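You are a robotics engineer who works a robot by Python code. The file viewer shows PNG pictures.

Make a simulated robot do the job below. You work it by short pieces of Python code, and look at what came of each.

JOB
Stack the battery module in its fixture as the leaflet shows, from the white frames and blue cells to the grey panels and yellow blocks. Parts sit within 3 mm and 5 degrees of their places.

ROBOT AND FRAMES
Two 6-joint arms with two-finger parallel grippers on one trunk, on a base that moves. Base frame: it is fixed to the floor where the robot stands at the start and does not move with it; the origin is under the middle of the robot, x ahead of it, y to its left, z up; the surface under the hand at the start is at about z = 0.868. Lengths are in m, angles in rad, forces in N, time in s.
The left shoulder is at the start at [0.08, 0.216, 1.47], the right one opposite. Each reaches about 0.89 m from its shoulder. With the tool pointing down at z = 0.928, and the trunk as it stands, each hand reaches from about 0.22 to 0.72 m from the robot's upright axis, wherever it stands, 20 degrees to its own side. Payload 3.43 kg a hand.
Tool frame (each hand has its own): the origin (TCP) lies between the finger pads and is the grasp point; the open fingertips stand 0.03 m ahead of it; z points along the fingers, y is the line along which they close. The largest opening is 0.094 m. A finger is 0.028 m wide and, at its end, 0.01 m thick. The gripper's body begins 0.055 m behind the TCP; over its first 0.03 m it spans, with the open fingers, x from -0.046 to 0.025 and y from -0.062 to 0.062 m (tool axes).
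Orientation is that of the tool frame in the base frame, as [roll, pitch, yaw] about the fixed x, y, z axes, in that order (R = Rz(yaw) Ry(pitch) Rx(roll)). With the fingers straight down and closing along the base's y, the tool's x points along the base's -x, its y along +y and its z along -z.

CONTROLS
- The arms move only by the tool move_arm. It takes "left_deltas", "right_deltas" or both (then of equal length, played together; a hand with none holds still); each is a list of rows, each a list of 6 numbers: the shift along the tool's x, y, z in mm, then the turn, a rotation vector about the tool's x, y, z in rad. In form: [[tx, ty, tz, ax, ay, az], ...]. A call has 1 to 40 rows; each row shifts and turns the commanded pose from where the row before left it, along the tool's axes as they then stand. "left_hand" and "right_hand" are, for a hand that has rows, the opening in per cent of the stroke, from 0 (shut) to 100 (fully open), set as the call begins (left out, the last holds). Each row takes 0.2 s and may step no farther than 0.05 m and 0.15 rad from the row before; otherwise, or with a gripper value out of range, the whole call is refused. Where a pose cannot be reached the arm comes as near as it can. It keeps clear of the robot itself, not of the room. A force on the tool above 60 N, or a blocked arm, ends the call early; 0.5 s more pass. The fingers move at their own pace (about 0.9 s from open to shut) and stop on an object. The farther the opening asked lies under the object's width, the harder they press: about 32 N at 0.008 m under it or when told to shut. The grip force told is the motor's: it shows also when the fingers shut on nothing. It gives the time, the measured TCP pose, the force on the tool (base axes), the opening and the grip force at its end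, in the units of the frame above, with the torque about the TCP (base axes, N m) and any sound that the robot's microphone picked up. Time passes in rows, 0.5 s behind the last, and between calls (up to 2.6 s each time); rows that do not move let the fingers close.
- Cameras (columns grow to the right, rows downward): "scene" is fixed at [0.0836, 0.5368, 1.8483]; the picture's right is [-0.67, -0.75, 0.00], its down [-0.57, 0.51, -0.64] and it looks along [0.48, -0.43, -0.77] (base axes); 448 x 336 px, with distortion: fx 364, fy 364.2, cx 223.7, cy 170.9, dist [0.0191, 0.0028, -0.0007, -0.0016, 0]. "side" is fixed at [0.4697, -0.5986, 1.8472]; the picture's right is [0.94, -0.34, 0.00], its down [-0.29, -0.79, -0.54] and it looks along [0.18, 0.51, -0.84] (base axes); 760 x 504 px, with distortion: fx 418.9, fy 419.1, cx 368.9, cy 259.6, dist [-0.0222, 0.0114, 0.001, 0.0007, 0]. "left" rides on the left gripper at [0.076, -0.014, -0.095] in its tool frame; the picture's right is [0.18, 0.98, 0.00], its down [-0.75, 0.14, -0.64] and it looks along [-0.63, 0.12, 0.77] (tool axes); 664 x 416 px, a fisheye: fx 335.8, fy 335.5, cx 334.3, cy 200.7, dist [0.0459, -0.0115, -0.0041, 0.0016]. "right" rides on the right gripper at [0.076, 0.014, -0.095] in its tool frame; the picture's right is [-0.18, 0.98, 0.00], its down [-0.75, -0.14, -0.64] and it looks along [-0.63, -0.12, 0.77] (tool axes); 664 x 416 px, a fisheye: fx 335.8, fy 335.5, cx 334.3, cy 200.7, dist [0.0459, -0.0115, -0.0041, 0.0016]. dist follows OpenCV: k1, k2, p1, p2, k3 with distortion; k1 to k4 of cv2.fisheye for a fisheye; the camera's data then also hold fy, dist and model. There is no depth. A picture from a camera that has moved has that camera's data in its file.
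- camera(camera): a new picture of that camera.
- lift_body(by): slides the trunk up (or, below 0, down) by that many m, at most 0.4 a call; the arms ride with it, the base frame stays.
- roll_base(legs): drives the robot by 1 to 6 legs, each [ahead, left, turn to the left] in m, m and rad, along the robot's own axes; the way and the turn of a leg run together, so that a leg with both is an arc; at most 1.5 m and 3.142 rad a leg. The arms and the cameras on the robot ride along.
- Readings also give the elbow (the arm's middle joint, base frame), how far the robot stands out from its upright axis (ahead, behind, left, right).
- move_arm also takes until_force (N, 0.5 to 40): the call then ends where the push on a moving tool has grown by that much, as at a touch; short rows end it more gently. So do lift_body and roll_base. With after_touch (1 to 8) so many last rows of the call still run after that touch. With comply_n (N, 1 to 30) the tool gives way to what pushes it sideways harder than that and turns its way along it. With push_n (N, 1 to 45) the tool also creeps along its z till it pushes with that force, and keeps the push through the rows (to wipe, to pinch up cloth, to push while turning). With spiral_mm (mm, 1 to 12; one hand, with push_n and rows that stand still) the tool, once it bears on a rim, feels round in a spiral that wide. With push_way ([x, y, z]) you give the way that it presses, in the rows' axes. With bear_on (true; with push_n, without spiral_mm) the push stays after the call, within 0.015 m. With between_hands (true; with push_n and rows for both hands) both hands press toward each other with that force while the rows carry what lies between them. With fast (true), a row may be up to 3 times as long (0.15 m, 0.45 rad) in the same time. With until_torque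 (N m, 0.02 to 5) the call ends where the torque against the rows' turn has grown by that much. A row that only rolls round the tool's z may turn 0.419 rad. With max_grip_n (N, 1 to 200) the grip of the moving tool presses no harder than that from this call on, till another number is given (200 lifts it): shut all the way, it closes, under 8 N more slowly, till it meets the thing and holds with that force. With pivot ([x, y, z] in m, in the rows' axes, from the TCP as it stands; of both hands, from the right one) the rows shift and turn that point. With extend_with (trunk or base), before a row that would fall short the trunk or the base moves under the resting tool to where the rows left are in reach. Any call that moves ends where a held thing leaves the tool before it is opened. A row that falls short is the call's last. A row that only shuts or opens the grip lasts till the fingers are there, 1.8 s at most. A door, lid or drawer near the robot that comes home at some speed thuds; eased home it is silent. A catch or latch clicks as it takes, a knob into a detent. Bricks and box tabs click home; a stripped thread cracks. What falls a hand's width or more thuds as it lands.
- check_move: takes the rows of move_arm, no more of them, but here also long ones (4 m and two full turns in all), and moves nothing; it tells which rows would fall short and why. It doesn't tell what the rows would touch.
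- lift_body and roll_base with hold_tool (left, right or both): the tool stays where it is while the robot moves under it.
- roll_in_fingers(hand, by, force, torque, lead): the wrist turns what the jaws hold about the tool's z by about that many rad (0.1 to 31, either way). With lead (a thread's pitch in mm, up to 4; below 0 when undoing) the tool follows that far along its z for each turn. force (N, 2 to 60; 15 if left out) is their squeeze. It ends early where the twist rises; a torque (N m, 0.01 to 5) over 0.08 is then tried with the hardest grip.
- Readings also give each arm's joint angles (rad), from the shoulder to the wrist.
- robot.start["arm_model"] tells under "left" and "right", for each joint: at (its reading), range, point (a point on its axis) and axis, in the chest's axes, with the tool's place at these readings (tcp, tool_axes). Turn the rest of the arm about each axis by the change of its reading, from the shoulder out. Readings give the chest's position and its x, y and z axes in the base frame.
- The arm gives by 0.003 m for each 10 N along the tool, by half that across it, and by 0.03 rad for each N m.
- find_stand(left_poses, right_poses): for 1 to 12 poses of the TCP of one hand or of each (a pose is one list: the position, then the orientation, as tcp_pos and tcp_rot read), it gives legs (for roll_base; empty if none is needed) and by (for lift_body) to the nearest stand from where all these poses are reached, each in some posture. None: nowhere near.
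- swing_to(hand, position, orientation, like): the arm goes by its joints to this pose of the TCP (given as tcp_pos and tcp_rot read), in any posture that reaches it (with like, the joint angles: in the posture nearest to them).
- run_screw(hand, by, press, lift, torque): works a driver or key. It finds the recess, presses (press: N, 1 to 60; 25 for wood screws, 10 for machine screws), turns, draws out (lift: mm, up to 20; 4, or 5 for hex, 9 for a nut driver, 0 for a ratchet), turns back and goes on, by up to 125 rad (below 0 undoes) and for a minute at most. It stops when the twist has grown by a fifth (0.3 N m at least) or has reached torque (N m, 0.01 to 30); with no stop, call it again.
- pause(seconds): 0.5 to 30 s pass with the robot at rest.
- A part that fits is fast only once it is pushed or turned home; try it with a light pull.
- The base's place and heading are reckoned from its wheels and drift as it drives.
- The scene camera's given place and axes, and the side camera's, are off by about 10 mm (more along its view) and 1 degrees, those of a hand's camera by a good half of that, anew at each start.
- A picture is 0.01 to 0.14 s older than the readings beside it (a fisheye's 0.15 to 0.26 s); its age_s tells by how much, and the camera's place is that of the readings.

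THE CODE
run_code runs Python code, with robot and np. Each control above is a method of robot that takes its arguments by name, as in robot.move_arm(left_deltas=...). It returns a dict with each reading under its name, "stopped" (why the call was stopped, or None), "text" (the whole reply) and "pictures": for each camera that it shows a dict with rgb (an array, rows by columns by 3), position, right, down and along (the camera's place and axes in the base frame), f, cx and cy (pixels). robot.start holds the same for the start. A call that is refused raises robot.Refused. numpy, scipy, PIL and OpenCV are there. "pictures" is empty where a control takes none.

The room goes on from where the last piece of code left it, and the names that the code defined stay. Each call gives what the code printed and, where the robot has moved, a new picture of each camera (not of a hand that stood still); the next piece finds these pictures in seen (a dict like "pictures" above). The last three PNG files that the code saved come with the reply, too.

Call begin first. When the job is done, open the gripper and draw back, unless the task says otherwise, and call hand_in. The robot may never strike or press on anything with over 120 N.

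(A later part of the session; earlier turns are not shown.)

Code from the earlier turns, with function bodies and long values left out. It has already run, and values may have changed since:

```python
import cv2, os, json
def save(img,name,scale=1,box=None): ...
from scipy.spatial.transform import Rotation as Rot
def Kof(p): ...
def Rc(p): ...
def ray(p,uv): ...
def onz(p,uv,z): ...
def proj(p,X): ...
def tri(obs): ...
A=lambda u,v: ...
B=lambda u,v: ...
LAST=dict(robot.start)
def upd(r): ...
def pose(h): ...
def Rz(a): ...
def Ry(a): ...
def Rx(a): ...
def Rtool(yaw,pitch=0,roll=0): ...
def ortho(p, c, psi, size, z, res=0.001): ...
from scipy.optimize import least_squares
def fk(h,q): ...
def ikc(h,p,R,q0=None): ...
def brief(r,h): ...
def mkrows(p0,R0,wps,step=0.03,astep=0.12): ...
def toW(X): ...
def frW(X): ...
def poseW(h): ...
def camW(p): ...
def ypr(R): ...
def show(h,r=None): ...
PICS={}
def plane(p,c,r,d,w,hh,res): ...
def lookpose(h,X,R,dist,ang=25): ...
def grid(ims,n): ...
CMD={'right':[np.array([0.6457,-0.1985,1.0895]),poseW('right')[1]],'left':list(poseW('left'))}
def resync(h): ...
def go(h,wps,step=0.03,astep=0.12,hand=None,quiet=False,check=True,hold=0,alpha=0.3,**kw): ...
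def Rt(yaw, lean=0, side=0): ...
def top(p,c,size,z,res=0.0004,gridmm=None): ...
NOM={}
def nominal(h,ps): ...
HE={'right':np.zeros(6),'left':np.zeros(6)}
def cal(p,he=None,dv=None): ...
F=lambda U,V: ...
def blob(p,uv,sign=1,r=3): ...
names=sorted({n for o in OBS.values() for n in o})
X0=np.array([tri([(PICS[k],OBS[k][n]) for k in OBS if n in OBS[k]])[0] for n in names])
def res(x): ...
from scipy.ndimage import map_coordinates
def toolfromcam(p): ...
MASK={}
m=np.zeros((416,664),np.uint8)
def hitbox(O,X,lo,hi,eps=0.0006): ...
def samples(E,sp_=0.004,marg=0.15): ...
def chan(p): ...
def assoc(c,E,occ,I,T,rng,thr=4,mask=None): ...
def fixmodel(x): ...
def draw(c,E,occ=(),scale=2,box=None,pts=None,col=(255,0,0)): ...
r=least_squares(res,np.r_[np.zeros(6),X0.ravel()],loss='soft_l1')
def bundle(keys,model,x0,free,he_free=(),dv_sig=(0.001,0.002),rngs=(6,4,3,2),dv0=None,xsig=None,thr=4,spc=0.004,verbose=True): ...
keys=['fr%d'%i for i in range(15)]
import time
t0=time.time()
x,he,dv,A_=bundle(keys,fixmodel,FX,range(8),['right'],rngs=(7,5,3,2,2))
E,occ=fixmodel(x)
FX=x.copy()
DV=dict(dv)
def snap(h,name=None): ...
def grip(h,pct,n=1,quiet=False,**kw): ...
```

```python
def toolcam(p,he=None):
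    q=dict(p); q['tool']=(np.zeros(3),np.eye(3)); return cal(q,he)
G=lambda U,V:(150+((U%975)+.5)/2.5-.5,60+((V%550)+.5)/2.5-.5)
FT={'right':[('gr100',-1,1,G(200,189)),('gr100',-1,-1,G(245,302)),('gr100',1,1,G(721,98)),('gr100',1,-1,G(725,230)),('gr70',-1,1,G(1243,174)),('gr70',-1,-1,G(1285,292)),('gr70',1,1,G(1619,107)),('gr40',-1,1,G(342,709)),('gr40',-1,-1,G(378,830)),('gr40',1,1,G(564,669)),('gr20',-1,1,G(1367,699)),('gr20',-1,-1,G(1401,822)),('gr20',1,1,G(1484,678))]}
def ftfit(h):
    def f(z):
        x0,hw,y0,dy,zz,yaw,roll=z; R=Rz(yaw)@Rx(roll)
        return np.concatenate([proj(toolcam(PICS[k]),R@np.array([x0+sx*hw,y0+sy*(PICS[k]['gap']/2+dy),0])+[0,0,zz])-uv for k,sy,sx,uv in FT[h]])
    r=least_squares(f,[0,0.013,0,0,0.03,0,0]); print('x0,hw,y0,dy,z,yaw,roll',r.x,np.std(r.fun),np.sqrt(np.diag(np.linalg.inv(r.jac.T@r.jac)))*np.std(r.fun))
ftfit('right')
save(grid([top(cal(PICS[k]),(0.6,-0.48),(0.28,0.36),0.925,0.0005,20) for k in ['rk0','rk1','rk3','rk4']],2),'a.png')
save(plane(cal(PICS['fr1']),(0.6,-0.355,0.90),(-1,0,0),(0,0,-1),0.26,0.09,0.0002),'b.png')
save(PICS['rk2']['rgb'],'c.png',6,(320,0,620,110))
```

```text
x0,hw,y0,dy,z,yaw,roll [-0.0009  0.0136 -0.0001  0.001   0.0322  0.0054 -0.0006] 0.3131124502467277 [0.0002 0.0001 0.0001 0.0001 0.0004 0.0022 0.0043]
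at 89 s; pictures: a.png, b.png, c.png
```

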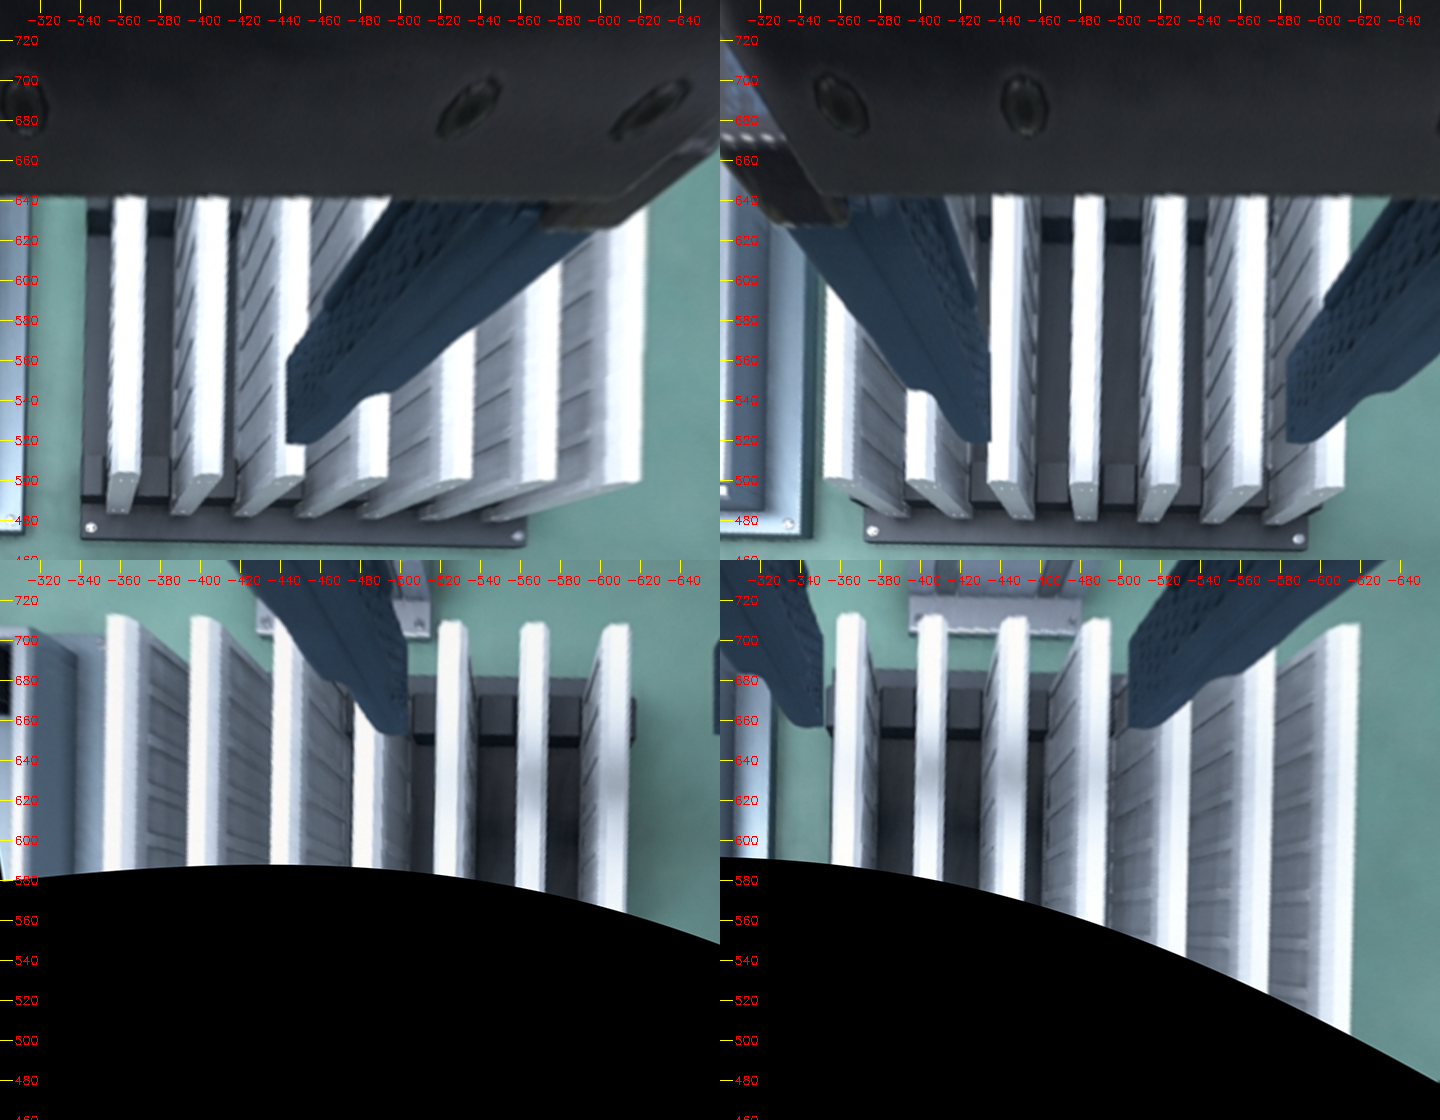

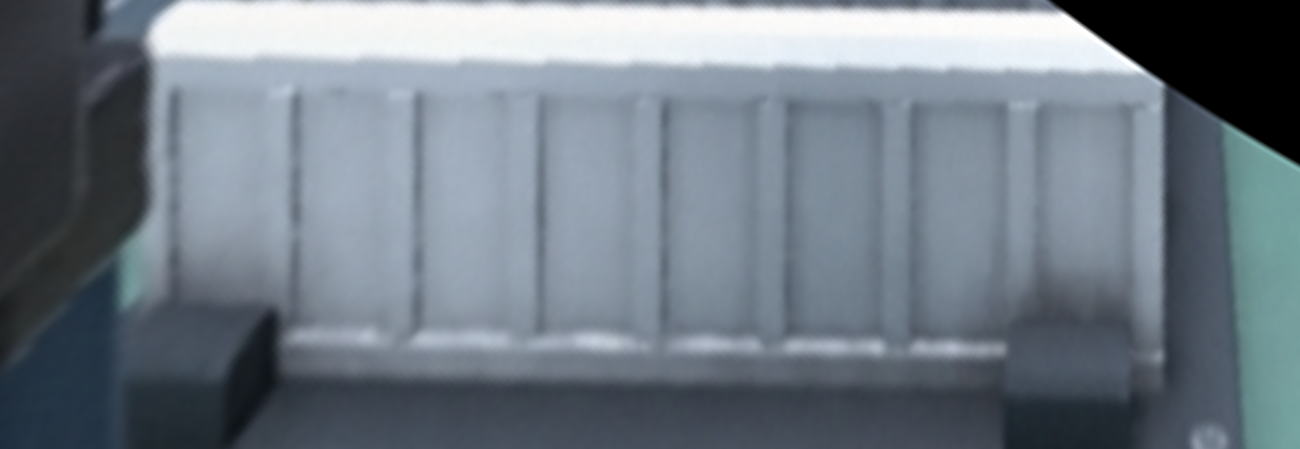

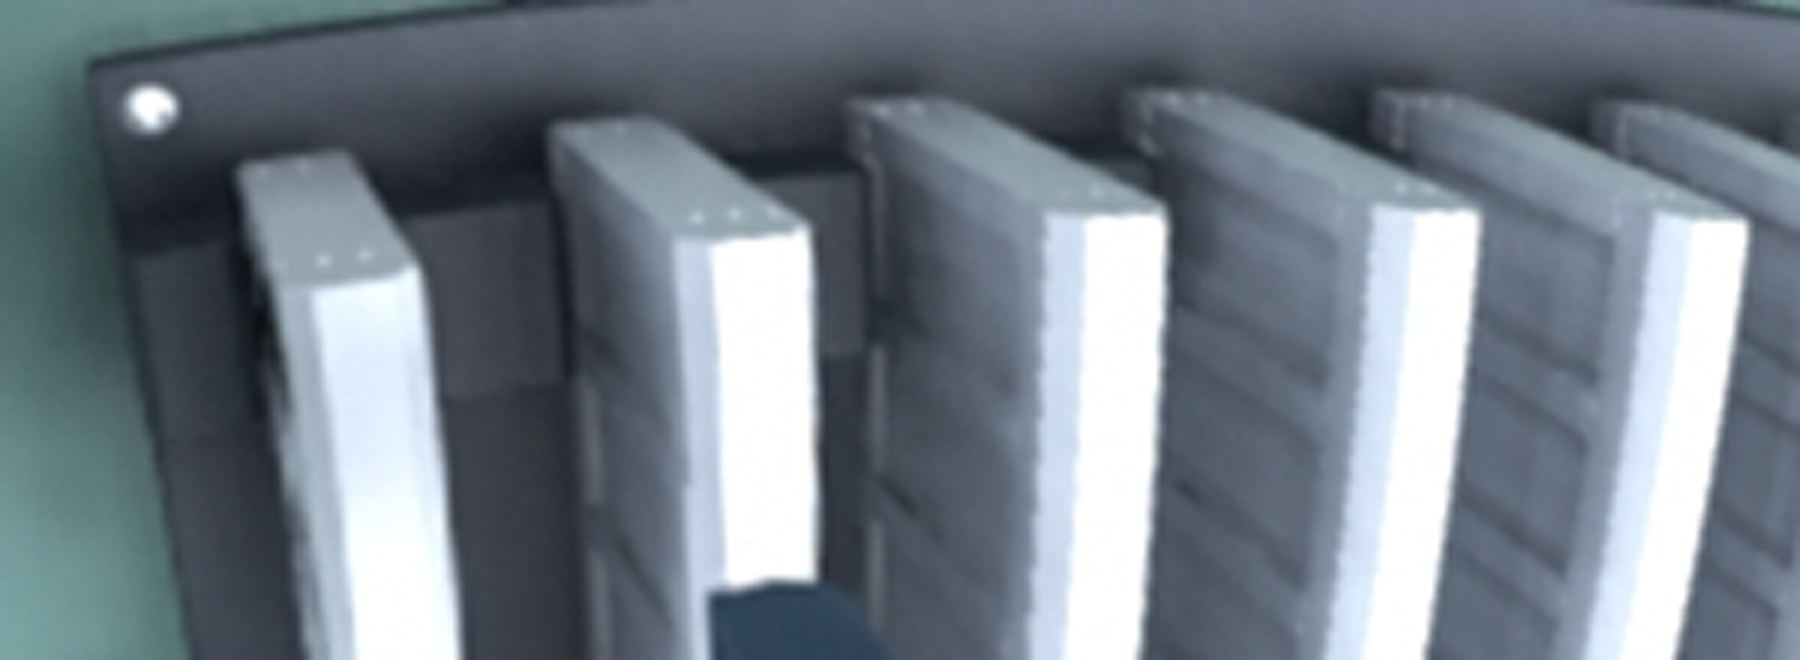

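```python
import inspect
def bundle(keys,model,x0,free,he_free=(),dv_sig=(0.0008,0.0015),rngs=(6,4,3,2),dv0=None,xsig=None,thr=4,spc=0.004,verbose=True,extra=None):
    x0=np.array(x0,float); x=x0.copy(); free=list(free); hs=list(he_free)
    he={h:HE[h].copy() for h in HE}; dv={k:(np.zeros(6) if dv0 is None or k not in dv0 else dv0[k].copy()) for k in keys}
    sg=np.r_[[dv_sig[0]]*3,[dv_sig[1]]*3]; nf=len(free); nh=6*len(hs)
    def cam(k,he,d): return cal(PICS[k],he[PICS[k]['hand']],d) if 'hand' in PICS[k] else PICS[k]
    for rng in rngs:
        E,occ=model(x); I,T=samples(E,spc); A_={}
        for k in keys: A_[k]=assoc(cam(k,he,dv[k]),E,occ+PICS[k].get('occ',[]),I,T,rng,thr,PICS[k].get('mask'))
        def unpack(z):
            xx=x.copy(); xx[free]=z[:nf]; hh=dict(he)
            for i,h in enumerate(hs): hh[h]=z[nf+6*i:nf+6*i+6]
            return xx,hh,z[nf+nh:].reshape(-1,6)
        def f(z):
            xx,hh,dd=unpack(z); E,_=model(xx); X=E[I,0]+(E[I,1]-E[I,0])*T[:,None]; out=[]
            for j,k in enumerate(keys):
                ii,uv,n=A_[k]
                e=((proj(cam(k,hh,dd[j]),X[ii])-uv)*n).sum(1) if len(ii) else np.zeros(0)
                s0=0.25*rng
                out.append(np.sign(e)*s0*np.sqrt(np.log1p((e/s0)**2))/0.8); out.append(dd[j]/sg)
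            for h in hs: out.append(hh[h]/np.r_[[0.006]*3,[0.01]*3])
            if xsig is not None: out.append((xx-x0)[free]/np.array(xsig)[free])
            if extra is not None: out.append(extra(xx,hh))
            return np.concatenate(out)
        z=np.r_[x[free],np.concatenate([he[h] for h in hs]) if hs else [],np.concatenate([dv[k] for k in keys])]
        S=np.zeros((len(f(z)),len(z)),bool); o=0
        for j,k in enumerate(keys):
            n=len(A_[k][0])+6; S[o:o+n,nf+nh+6*j:nf+nh+6*j+6]=1; o+=n
        for it in range(10):
            f0=f(z); J=np.zeros((len(f0),len(z)))
            for i in range(nf+nh):
                d=np.zeros(len(z)); d[i]=1e-6; J[:,i]=(f(z+d)-f0)/1e-6
            for i in range(6):
                d=np.zeros(len(z)); d[nf+nh+i::6]=1e-6; df=(f(z+d)-f0)/1e-6
                for j in range(len(keys)): J[:,nf+nh+6*j+i]=df*S[:,nf+nh+6*j+i]
            H=J.T@J+np.eye(len(z))*100; st=-np.linalg.solve(H,J.T@f0); t=1
            while t>0.01 and (f(z+t*st)**2).sum()>(f0**2).sum(): t/=2
            z=z+t*st
            if np.abs(t*st).max()<1e-5: break
        x,he,dd=unpack(z); dv={k:dd[j] for j,k in enumerate(keys)}
    sd_=np.sqrt(np.diag(np.linalg.inv(H))); BI.update(n=[len(A_[k][0]) for k in keys],rms=np.sqrt(np.mean(f(z)**2))*0.8,sd=sd_)
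    if verbose:
        print('n',BI['n'],'rms',round(BI['rms'],2)); print('x',x); print('sd(mm)',(sd_[:nf+nh]*1000).round(2))
        for h in hs: print(h,he[h])
    return x,he,dv,A_
BI={}
def ftres(h,he):
    return np.concatenate([proj(toolcam(PICS[k],he),np.array([sx*0.0136,sy*(PICS[k]['gap']/2+0.001),0.03]))-uv for k,sy,sx,uv in FT[h]])/1.0
keys=['fr%d'%i for i in range(15)]+['gr100','rk0','rk1','rk4']
x,he,dv,A_=bundle(keys,fixmodel,FX,range(8),['right'],rngs=(4,3,2,2),dv0=DV,extra=lambda x,hh:ftres('right',hh['right']))
HE['right']=he['right']; FX=x.copy(); DV.update(dv); ftfit('right')
print(np.std([dv[k][:3] for k in keys],0))
def platebox(a,b,yaw,L,t,z0,z1,ch,roll=0):
    R=Rz(yaw)@Rx(roll); o=np.array([a,b,z0]); H=z1-z0; E=[]
    for s in(-1,1):
        E.append([(-L/2,s*(t/2),H-ch),(L/2,s*t/2,H-ch)])
        E.append([(-L/2,s*(t/2-ch),H),(L/2,s*(t/2-ch),H)])
        E.append([(s*L/2,-t/2+ch,H),(s*L/2,t/2-ch,H)])
        E.append([(s*L/2,-t/2,0),(s*L/2,t/2,0)])
        for u in(-1,1): E.append([(s*L/2,u*t/2,0.015),(s*L/2,u*t/2,H-ch)])
    return np.array(E)@R.T+o,[(o,R,(-L/2,-t/2,0),(L/2,t/2,H-ch)),(o,R,(-L/2,-t/2+ch,0),(L/2,t/2-ch,H))]
def rackmodel(x):
    yaw,L,t,z0,z1,ch=x[:6]; E=[];occ=[]
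    for i in range(7):
        e,o=platebox(x[6+2*i],x[7+2*i],yaw,L,t,z0,z1,ch); E.append(e);occ+=o
    return np.concatenate(E),occ
x0=np.r_[-0.012,0.204,0.014,0.876,0.933,0.003,np.ravel([(0.603-0.0005*i,-0.363-0.0403*i) for i in range(7)])]
rk=['rk%d'%i for i in range(5)]+['fr0','fr1','fr6','fr9','fr10','fr11']
RK,_,dv,A_=bundle(rk,rackmodel,x0,range(len(x0)),rngs=(6,4,3,2,2))
E,occ=rackmodel(RK)
save(grid([draw(cal(PICS[k],None,dv[k]),E,occ,2,(50,0,530,270)) for k in ['rk0','rk1','rk3','rk4']],2),'a.png')
print(RK[6:].reshape(-1,2))
```

```text
n [195, 162, 48, 53, 86, 180, 105, 241, 136, 144, 203, 186, 134, 171, 139, 121, 108, 94, 90] rms 0.28
x [ 0.6161 -0.1243 -0.0161  0.8736  0.9005  0.0414  0.0261  0.0753  0.104   0.    ]
sd(mm) [0.23 0.21 1.5  0.53 0.5  0.07 0.07 0.12 0.29 0.23 0.4  0.88 1.08 1.47]
right [-0.0004  0.0009 -0.0089  0.0059 -0.0006  0.0101]
x0,hw,y0,dy,z,yaw,roll [-0.0004  0.0136 -0.0001  0.001   0.0306  0.003  -0.0002] 0.3144157868702367 [0.0002 0.0001 0.0001 0.0001 0.0004 0.0023 0.0044]
[0.0008 0.0005 0.0005]
n [791, 833, 1080, 802, 998, 1194, 635, 814, 318, 398, 311] rms 0.44
x [-0.0167  0.2075  0.0149  0.8668  0.932  -0.      0.6034 -0.3636  0.6028 -0.4038  0.6022 -0.444   0.6014 -0.4843  0.6007 -0.5244  0.6    -0.5645  0.5994
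 -0.6047]
sd(mm) [0.62 0.36 0.04 0.6  0.36 0.02 0.33 0.27 0.32 0.29 0.32 0.3  0.33 0.33 0.33 0.37 0.33 0.41 0.34 0.46]
[[ 0.6034 -0.3636]
 [ 0.6028 -0.4038]
 [ 0.6022 -0.444 ]
 [ 0.6014 -0.4843]
 [ 0.6007 -0.5244]
 [ 0.6    -0.5645]
 [ 0.5994 -0.6047]]
at 89 s; pictures: a.png
```

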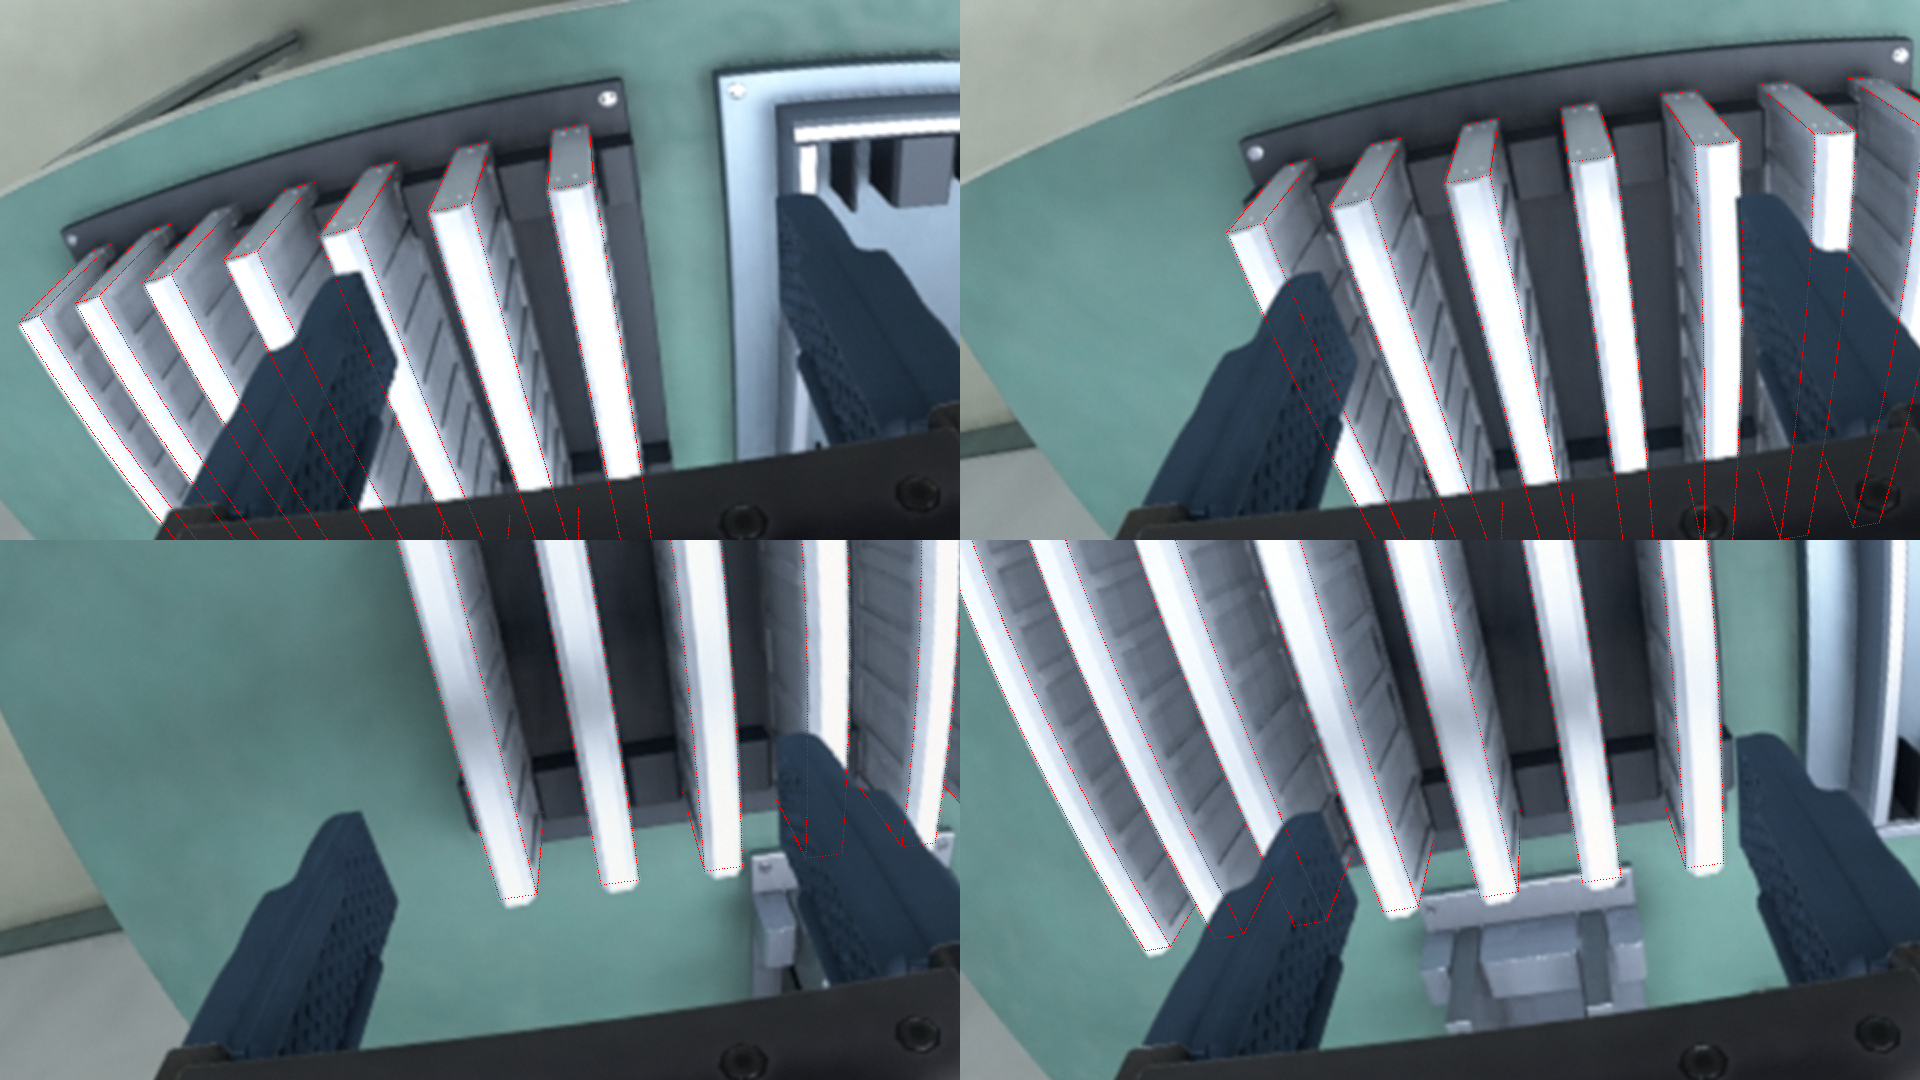

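```python
def platebox(a,b,yaw,L,t,z0,z1,ch,cw=0.003,R=None):
    R=Rz(yaw) if R is None else R; o=np.array([a,b,z0]); H=z1-z0; E=[]
    for s in(-1,1):
        E.append([(-L/2,s*(t/2),H-ch),(L/2,s*t/2,H-ch)])
        E.append([(s*L/2,-t/2+cw,H),(s*L/2,t/2-cw,H)])
        E.append([(s*L/2,-t/2+0.003,0),(s*L/2,t/2-0.003,0)])
        for u in(-1,1): E.append([(s*L/2,u*t/2,0.015),(s*L/2,u*t/2,H-ch)])
    return np.array(E)@R.T+o,[(o,R,(-L/2,-t/2,0),(L/2,t/2,H-ch)),(o,R,(-L/2,-t/2+cw,0),(L/2,t/2-cw,H))]
x0=RK.copy(); x0[3]=0.870; x0[4]=0.936; x0[5]=0.004; x0[1]=0.206
RK,_,dv,A_=bundle(rk,rackmodel,x0,range(len(x0)),rngs=(4,3,2,2),dv0=dv)
E,occ=rackmodel(RK)
save(grid([draw(cal(PICS[k],None,dv[k]),E,occ,4,b) for k,b in [('rk0',(200,30,440,150)),('rk1',(250,30,490,150)),('rk3',(230,100,470,220)),('fr1',(0,0,240,120))]],2),'a.png')
def side(p,c,size,res=0.0002,flip=1,axis='b'):
    # view of a vertical plane; axis b: plane b=const, right = +a*flip ; axis a: plane a=const, right=-b*flip
    r=np.array([flip,0,0]) if axis=='b' else np.array([0,-flip,0])
    return plane(p,c,r,(0,0,-1),size[0],size[1],res)
def FXp(u,v,z): return np.array([FX[0],FX[1],z])+Rz(FX[2])@np.array([u,v,0])
ims=[top(cal(PICS[k],None,DV[k]),FXp(u,v,0),(0.08,0.12),z,0.00015,10) for k,u,v,z in [('fr13',-0.1,-0.06,0.9005),('fr11',0.1,0.02,0.9005),('fr3',-0.1,-0.12,0.9005),('fr10',0.1,0.12,0.9005)]]
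save(grid(ims,2),'b.png')
```

```text
n [394, 499, 468, 386, 437, 376, 195, 280, 105, 117, 99] rms 0.28
x [-0.0164  0.2075  0.0144  0.8678  0.9367  0.0049  0.603  -0.3643  0.6024 -0.4044  0.6018 -0.4444  0.601  -0.4844  0.6004 -0.5244  0.5997 -0.5644  0.599
 -0.6043]
sd(mm) [0.67 0.36 0.04 0.64 0.42 0.22 0.33 0.28 0.32 0.29 0.33 0.31 0.33 0.33 0.33 0.37 0.34 0.41 0.34 0.46]
at 89 s; pictures: a.png, b.png
```

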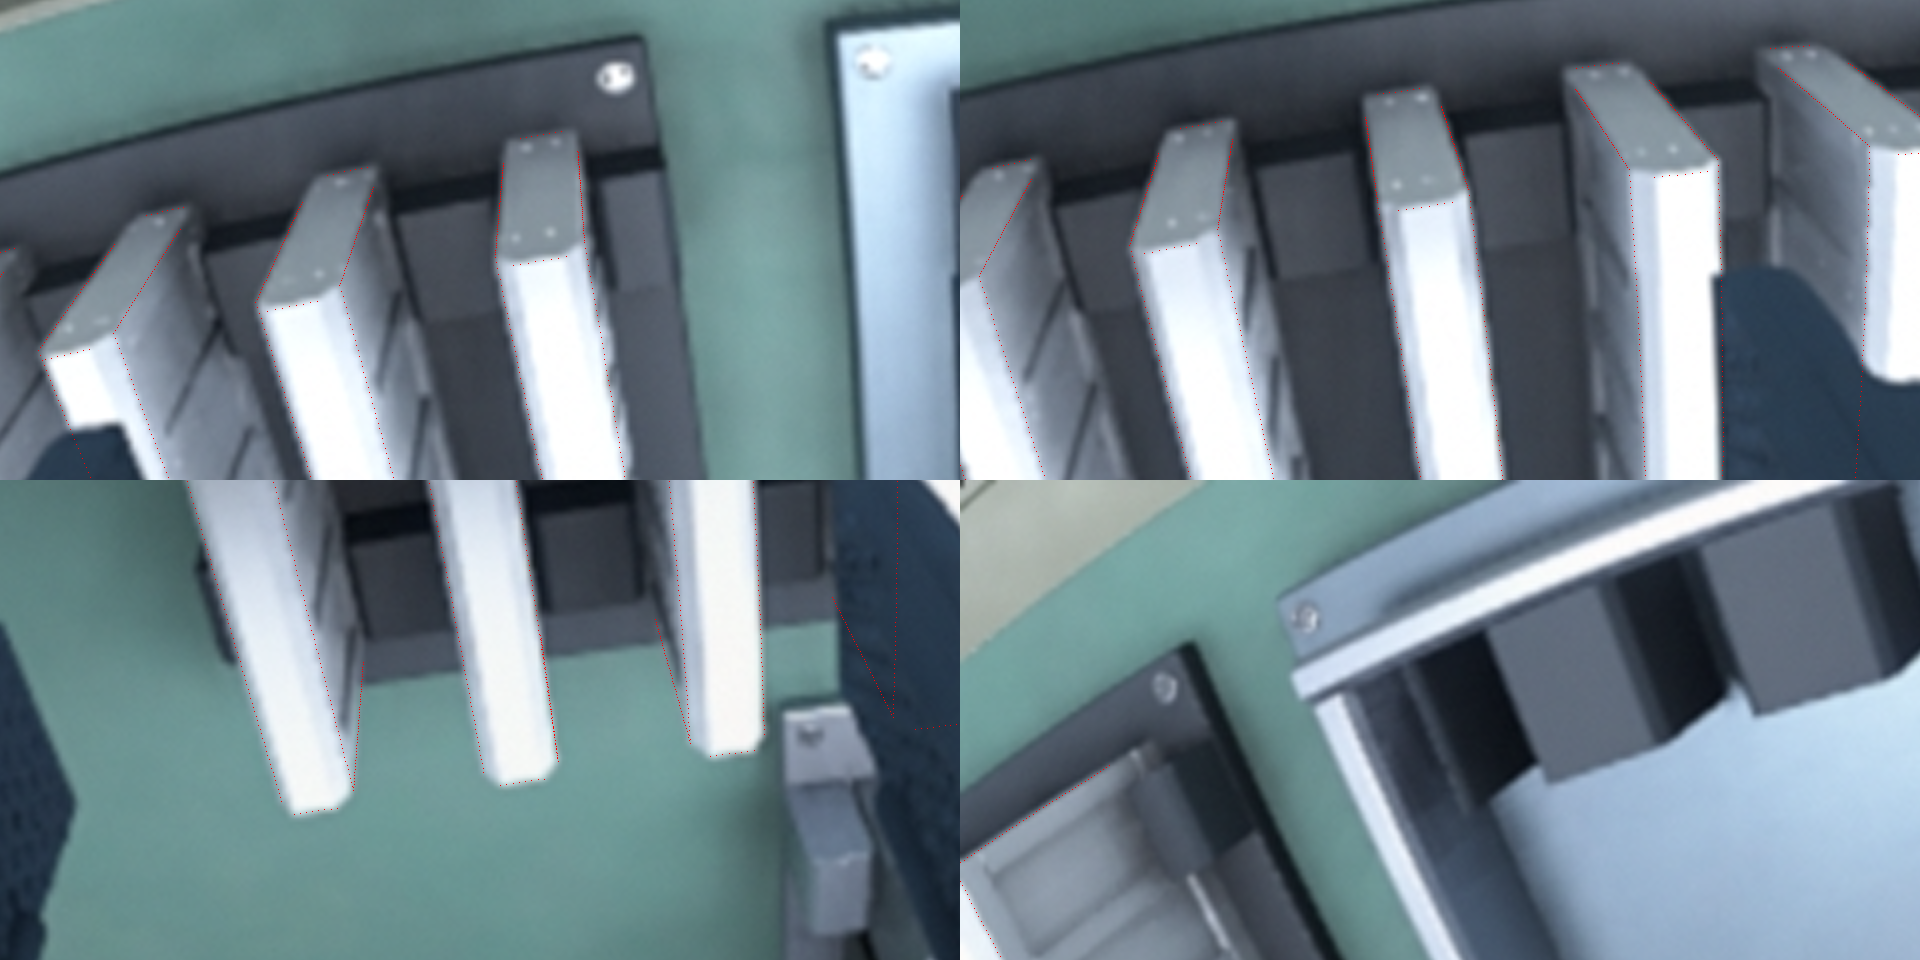

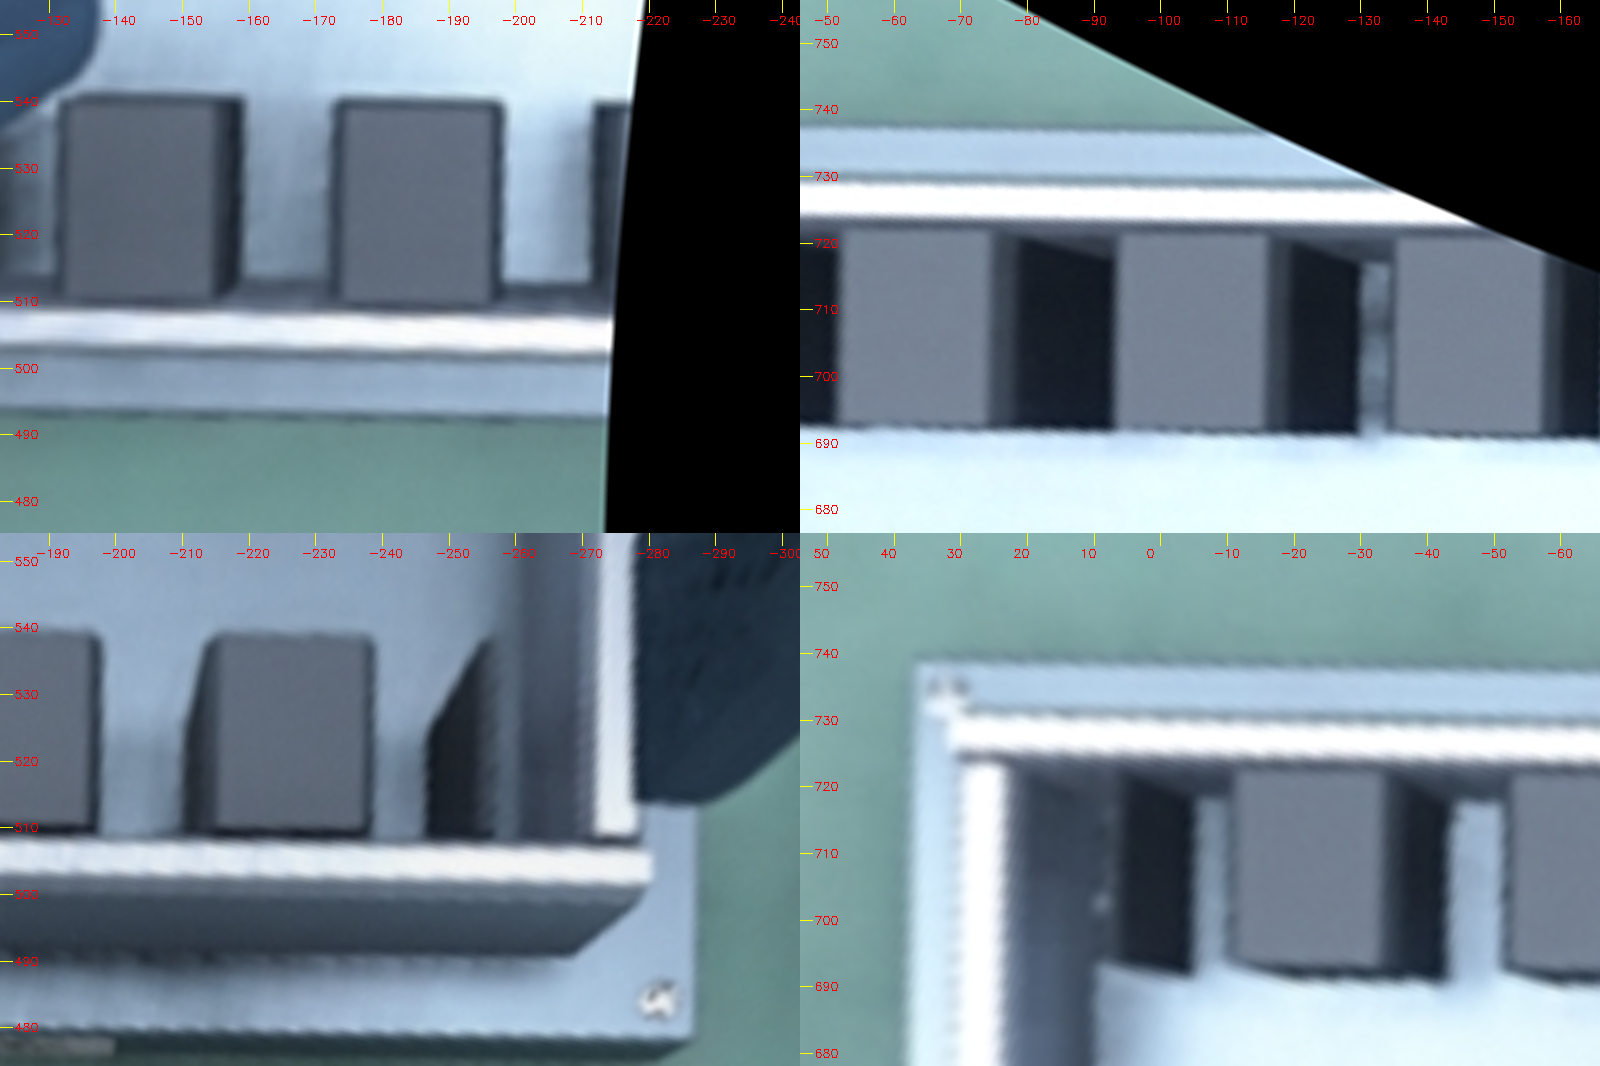

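```python
def fingerpt(h,obs):
    def f(z): return np.concatenate([proj(toolcam(PICS[k]),np.array([z[0],sy*(PICS[k]['gap']/2+z[1]),z[2]]))-uv for k,sy,uv in obs])
    r=least_squares(f,[0.014,0.01,0.0]); print(r.x,np.std(r.fun))
fingerpt('right',[('gr20',1,G(1586,747)),('gr40',1,G(678,738)),('gr70',1,G(1745,176)),('gr100',1,G(862,165)),('gr20',-1,G(1266,801)),('gr40',-1,G(234,811)),('gr70',-1,G(1128,279)),('gr100',-1,G(80,292))])
fingerpt('right',[('gr20',1,G(1560,745)),('gr40',1,G(646,736)),('gr70',1,G(1706,171)),('gr100',1,G(820,157)),('gr20',-1,G(1301,787)),('gr40',-1,G(269,797)),('gr70',-1,G(1166,262)),('gr100',-1,G(118,275))])
c=toolcam(PICS['gr40'])
im=plane(c,(0.015,0,0),(0,1,0),(0,0,1),0.11,0.08,0.0001)
for z in range(-30,40,10): cv2.putText(im,str(z),(2,400+z*10),0,0.5,(255,0,0),1); cv2.line(im,(30,400+z*10),(1100,400+z*10),(255,255,0),1)
for y in range(-50,51,10): cv2.putText(im,str(y),(550+y*10,15),0,0.5,(255,0,0),1); cv2.line(im,(550+y*10,20),(550+y*10,800),(255,255,0),1)
save(im,'a.png')
YAW=np.degrees(FX[2])
FR=RK[6:].reshape(-1,2)
go('right',[((FR[0,0],FR[0,1],0.985),Rt(YAW))],hand=27,hold=3)
c=snap('right','p0')
```

```text
[0.0137 0.0147 0.0009] 0.37360124950018775
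[0.0109 0.011  0.0082] 0.6075105574137635
err [2.3 0.2 2.2] t=90.7 r W=[ 0.6053 -0.3641  0.9872] ypr=[-1.28 -0.11 -0.32] F=[-0.2 -0.5  0.3] T=[-0.01  0.01  0.02] gap=0.0258 gf=0.0 q=[0.075, 0.272, 0.0, 1.497, -0.005, -1.77, -0.058] cz=1.504
at 91 s; pictures: scene, right, side, a.png
```

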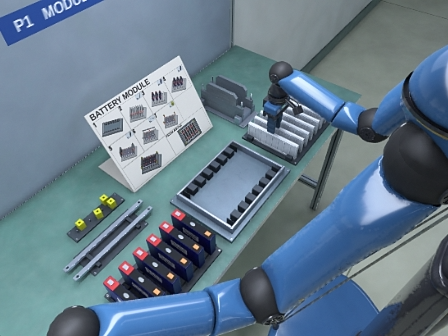

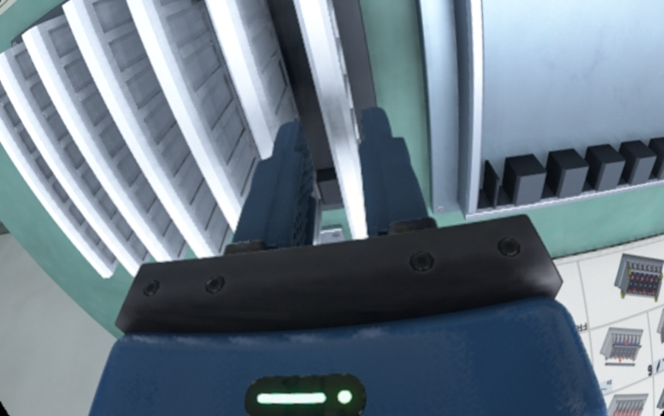

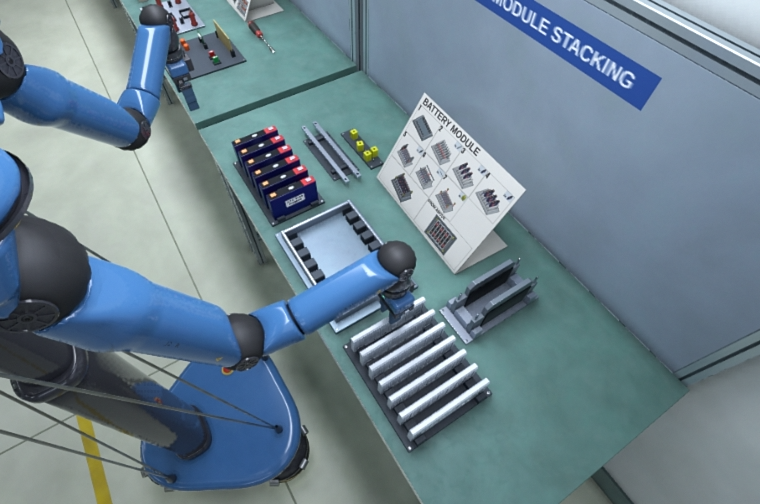

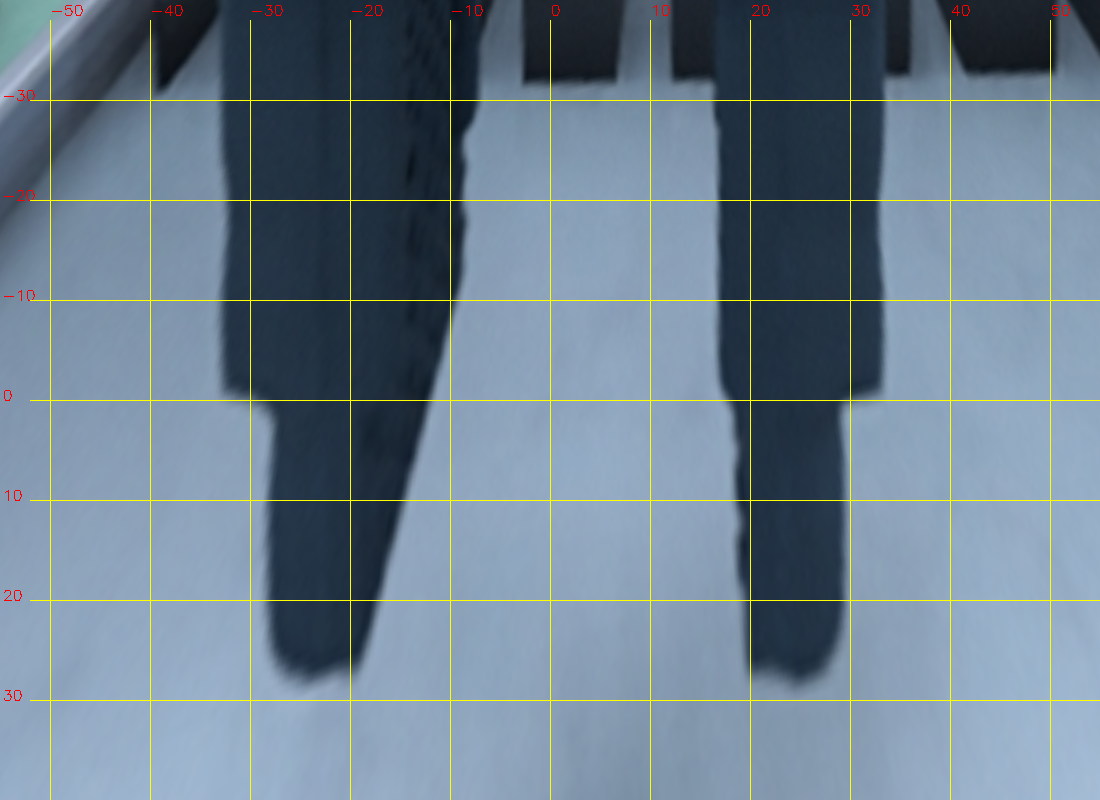

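```python
def wallmodel(x):
    zt,uo,ui,vo,vi,zp,up,vp,uw,vw=x
    R=Rz(FX[2]); o=np.array([FX[0],FX[1],0]); E=[]; z0=FX[3]
    for s in(-1,1):
        E+=[[(s*uo,-vo,zt),(s*uo,vo,zt)],[(s*ui,-vi,zt),(s*ui,vi,zt)],[(-ui,s*vo,zt),(ui,s*vo,zt)],[(-ui,s*vi,zt),(ui,s*vi,zt)]]
        E+=[[(s*up,-vp,zp),(s*up,vp,zp)],[(-up,s*vp,zp),(up,s*vp,zp)]]
        E+=[[(-0.07,s*vw,z0),(0.07,s*vw,z0)]]
    occ=[]
    for s in(-1,1):
        occ.append((o,R,(min(s*ui,s*uo),-vo,z0),(max(s*ui,s*uo),vo,zt)))
        occ.append((o,R,(-ui,min(s*vi,s*vo),z0),(ui,max(s*vi,s*vo),zt)))
    return np.array(E)@R.T+o,occ
def blocks():
    x=FX.copy(); x[8]=0.1055; E,occ=fixmodel(x); return E,[o for o in occ if o[3][2]<FX[4]+0.001]
def bothm(x):
    E1,o1=blocks(); E2,o2=wallmodel(x); return np.concatenate([E1,E2]),o1+o2
WL,_,dv,A_=bundle(keys,bothm,[0.902,0.113,0.1075,0.155,0.149,0.874,0.131,0.179,0.1055,0.147],[0,1,2,3,4,5,6,7,9],rngs=(6,4,3,2,2),dv0=DV)
E,occ=bothm(WL)
save(grid([draw(cal(PICS[k],None,dv[k]),E,occ,2,(100,0,580,270)) for k in ['fr0','fr8','fr10','rk0']],2),'a.png')
BODY={'right':np.array([(238,256),(470,218),(540,200),(556,198),(571,228),(565,300),(606,416),(88,416),(115,325),(122,275),(135,255)])}
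def boxcorners(lo,hi): return np.array([[x,y,z] for x in(lo[0],hi[0]) for y in(lo[1],hi[1]) for z in np.linspace(lo[2],hi[2],4)])
def mkmask(p,held=()):
    h=p['hand']; m=np.zeros((416,664),np.uint8); cv2.fillPoly(m,[BODY[h]],1); c=toolcam(p); g=p['gap']/2
    for s in(-1,1):
        for lo,hi in [((-.015,s*g,0),(.015,s*(g+.011),.031)),((-.016,s*(g-.002),-.05),(.016,s*(g+.016),.001)),((-.016,s*g,-.055),(.02,s*(g+.022),-.04))]:
            cv2.fillConvexPoly(m,cv2.convexHull(proj(c,boxcorners(lo,hi)).astype(np.int32)),1)
    m=cv2.dilate(m,np.ones((9,9),np.uint8)); p['mask']=m; return m
WORLD={}
WORLD['blocks']=blocks(); WORLD['walls']=wallmodel(WL)
for i in range(7): WORLD['fr%d'%i]=platebox(FR[i,0],FR[i,1],*RK[:6])
def world(x=None):
    return np.concatenate([v[0] for v in WORLD.values() if len(v[0])]),[o for v in WORLD.values() for o in v[1]]
HELD={'left':None,'right':None}
NP=[0]
def loc(h,name=None,pic=None,verbose=True,rngs=(5,3,2)):
    NP[0]+=1; name=name or 'L%d'%NP[0]
    p=snap(h,name); mkmask(p)
    if HELD[h] is not None:
        tp,tR=p['tool']; p['occ']=[(tp,tR,np.array(lo)-0.002,np.array(hi)+0.002) for lo,hi in HELD[h]]
    _,_,dv,A_=bundle([name],world,np.zeros(1),[],rngs=rngs,verbose=False,dv_sig=(0.0012,0.0015))
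    d=dv[name]; DV[name]=d; tp=p['tool'][0]+d[:3]; tR=Rot.from_rotvec(d[3:]).as_matrix()@p['tool'][1]; p['true']=(tp,tR)
    if verbose: print(f"  loc {name} n={BI['n'][0]} rms={BI['rms']:.2f} pos={tp} ypr={np.degrees(ypr(tR)).round(2)} dcam={(d[:3]*1000).round(1)} -cmd={((tp-CMD[h][0])*1000).round(1)} -read={((tp-p['read'][0])*1000).round(1)} sd={(BI['sd'][:3]*1000).round(2)}")
    if pic:
        E,occ=world(); save(draw(cal(p,None,d),E,occ+p.get('occ',[]),2,(0,0,664,300),A_[name][1]),pic)
    return tp,tR
loc('right',pic='b.png')
```

```text
n [595, 443, 367, 494, 389, 403, 448, 378, 364, 568, 591, 485, 395, 392, 526, 396, 437, 361, 263] rms 0.28
x [0.8999 0.1118 0.1065 0.1564 0.1498 0.8714 0.1268 0.1796 0.1055 0.1473]
sd(mm) [0.07 0.04 0.04 0.07 0.07 0.11 0.05 0.09 0.07]
  loc L1 n=625 rms=0.31 pos=[ 0.6039 -0.3643  0.9868] ypr=[-1.23 -0.06 -0.29] dcam=[ 0.1 -0.3  0.1] -cmd=[ 0.2 -0.   1.2] -read=[-1.4 -0.2 -0.4] sd=[0.13 0.06 0.07]
at 91 s; pictures: a.png, b.png
```

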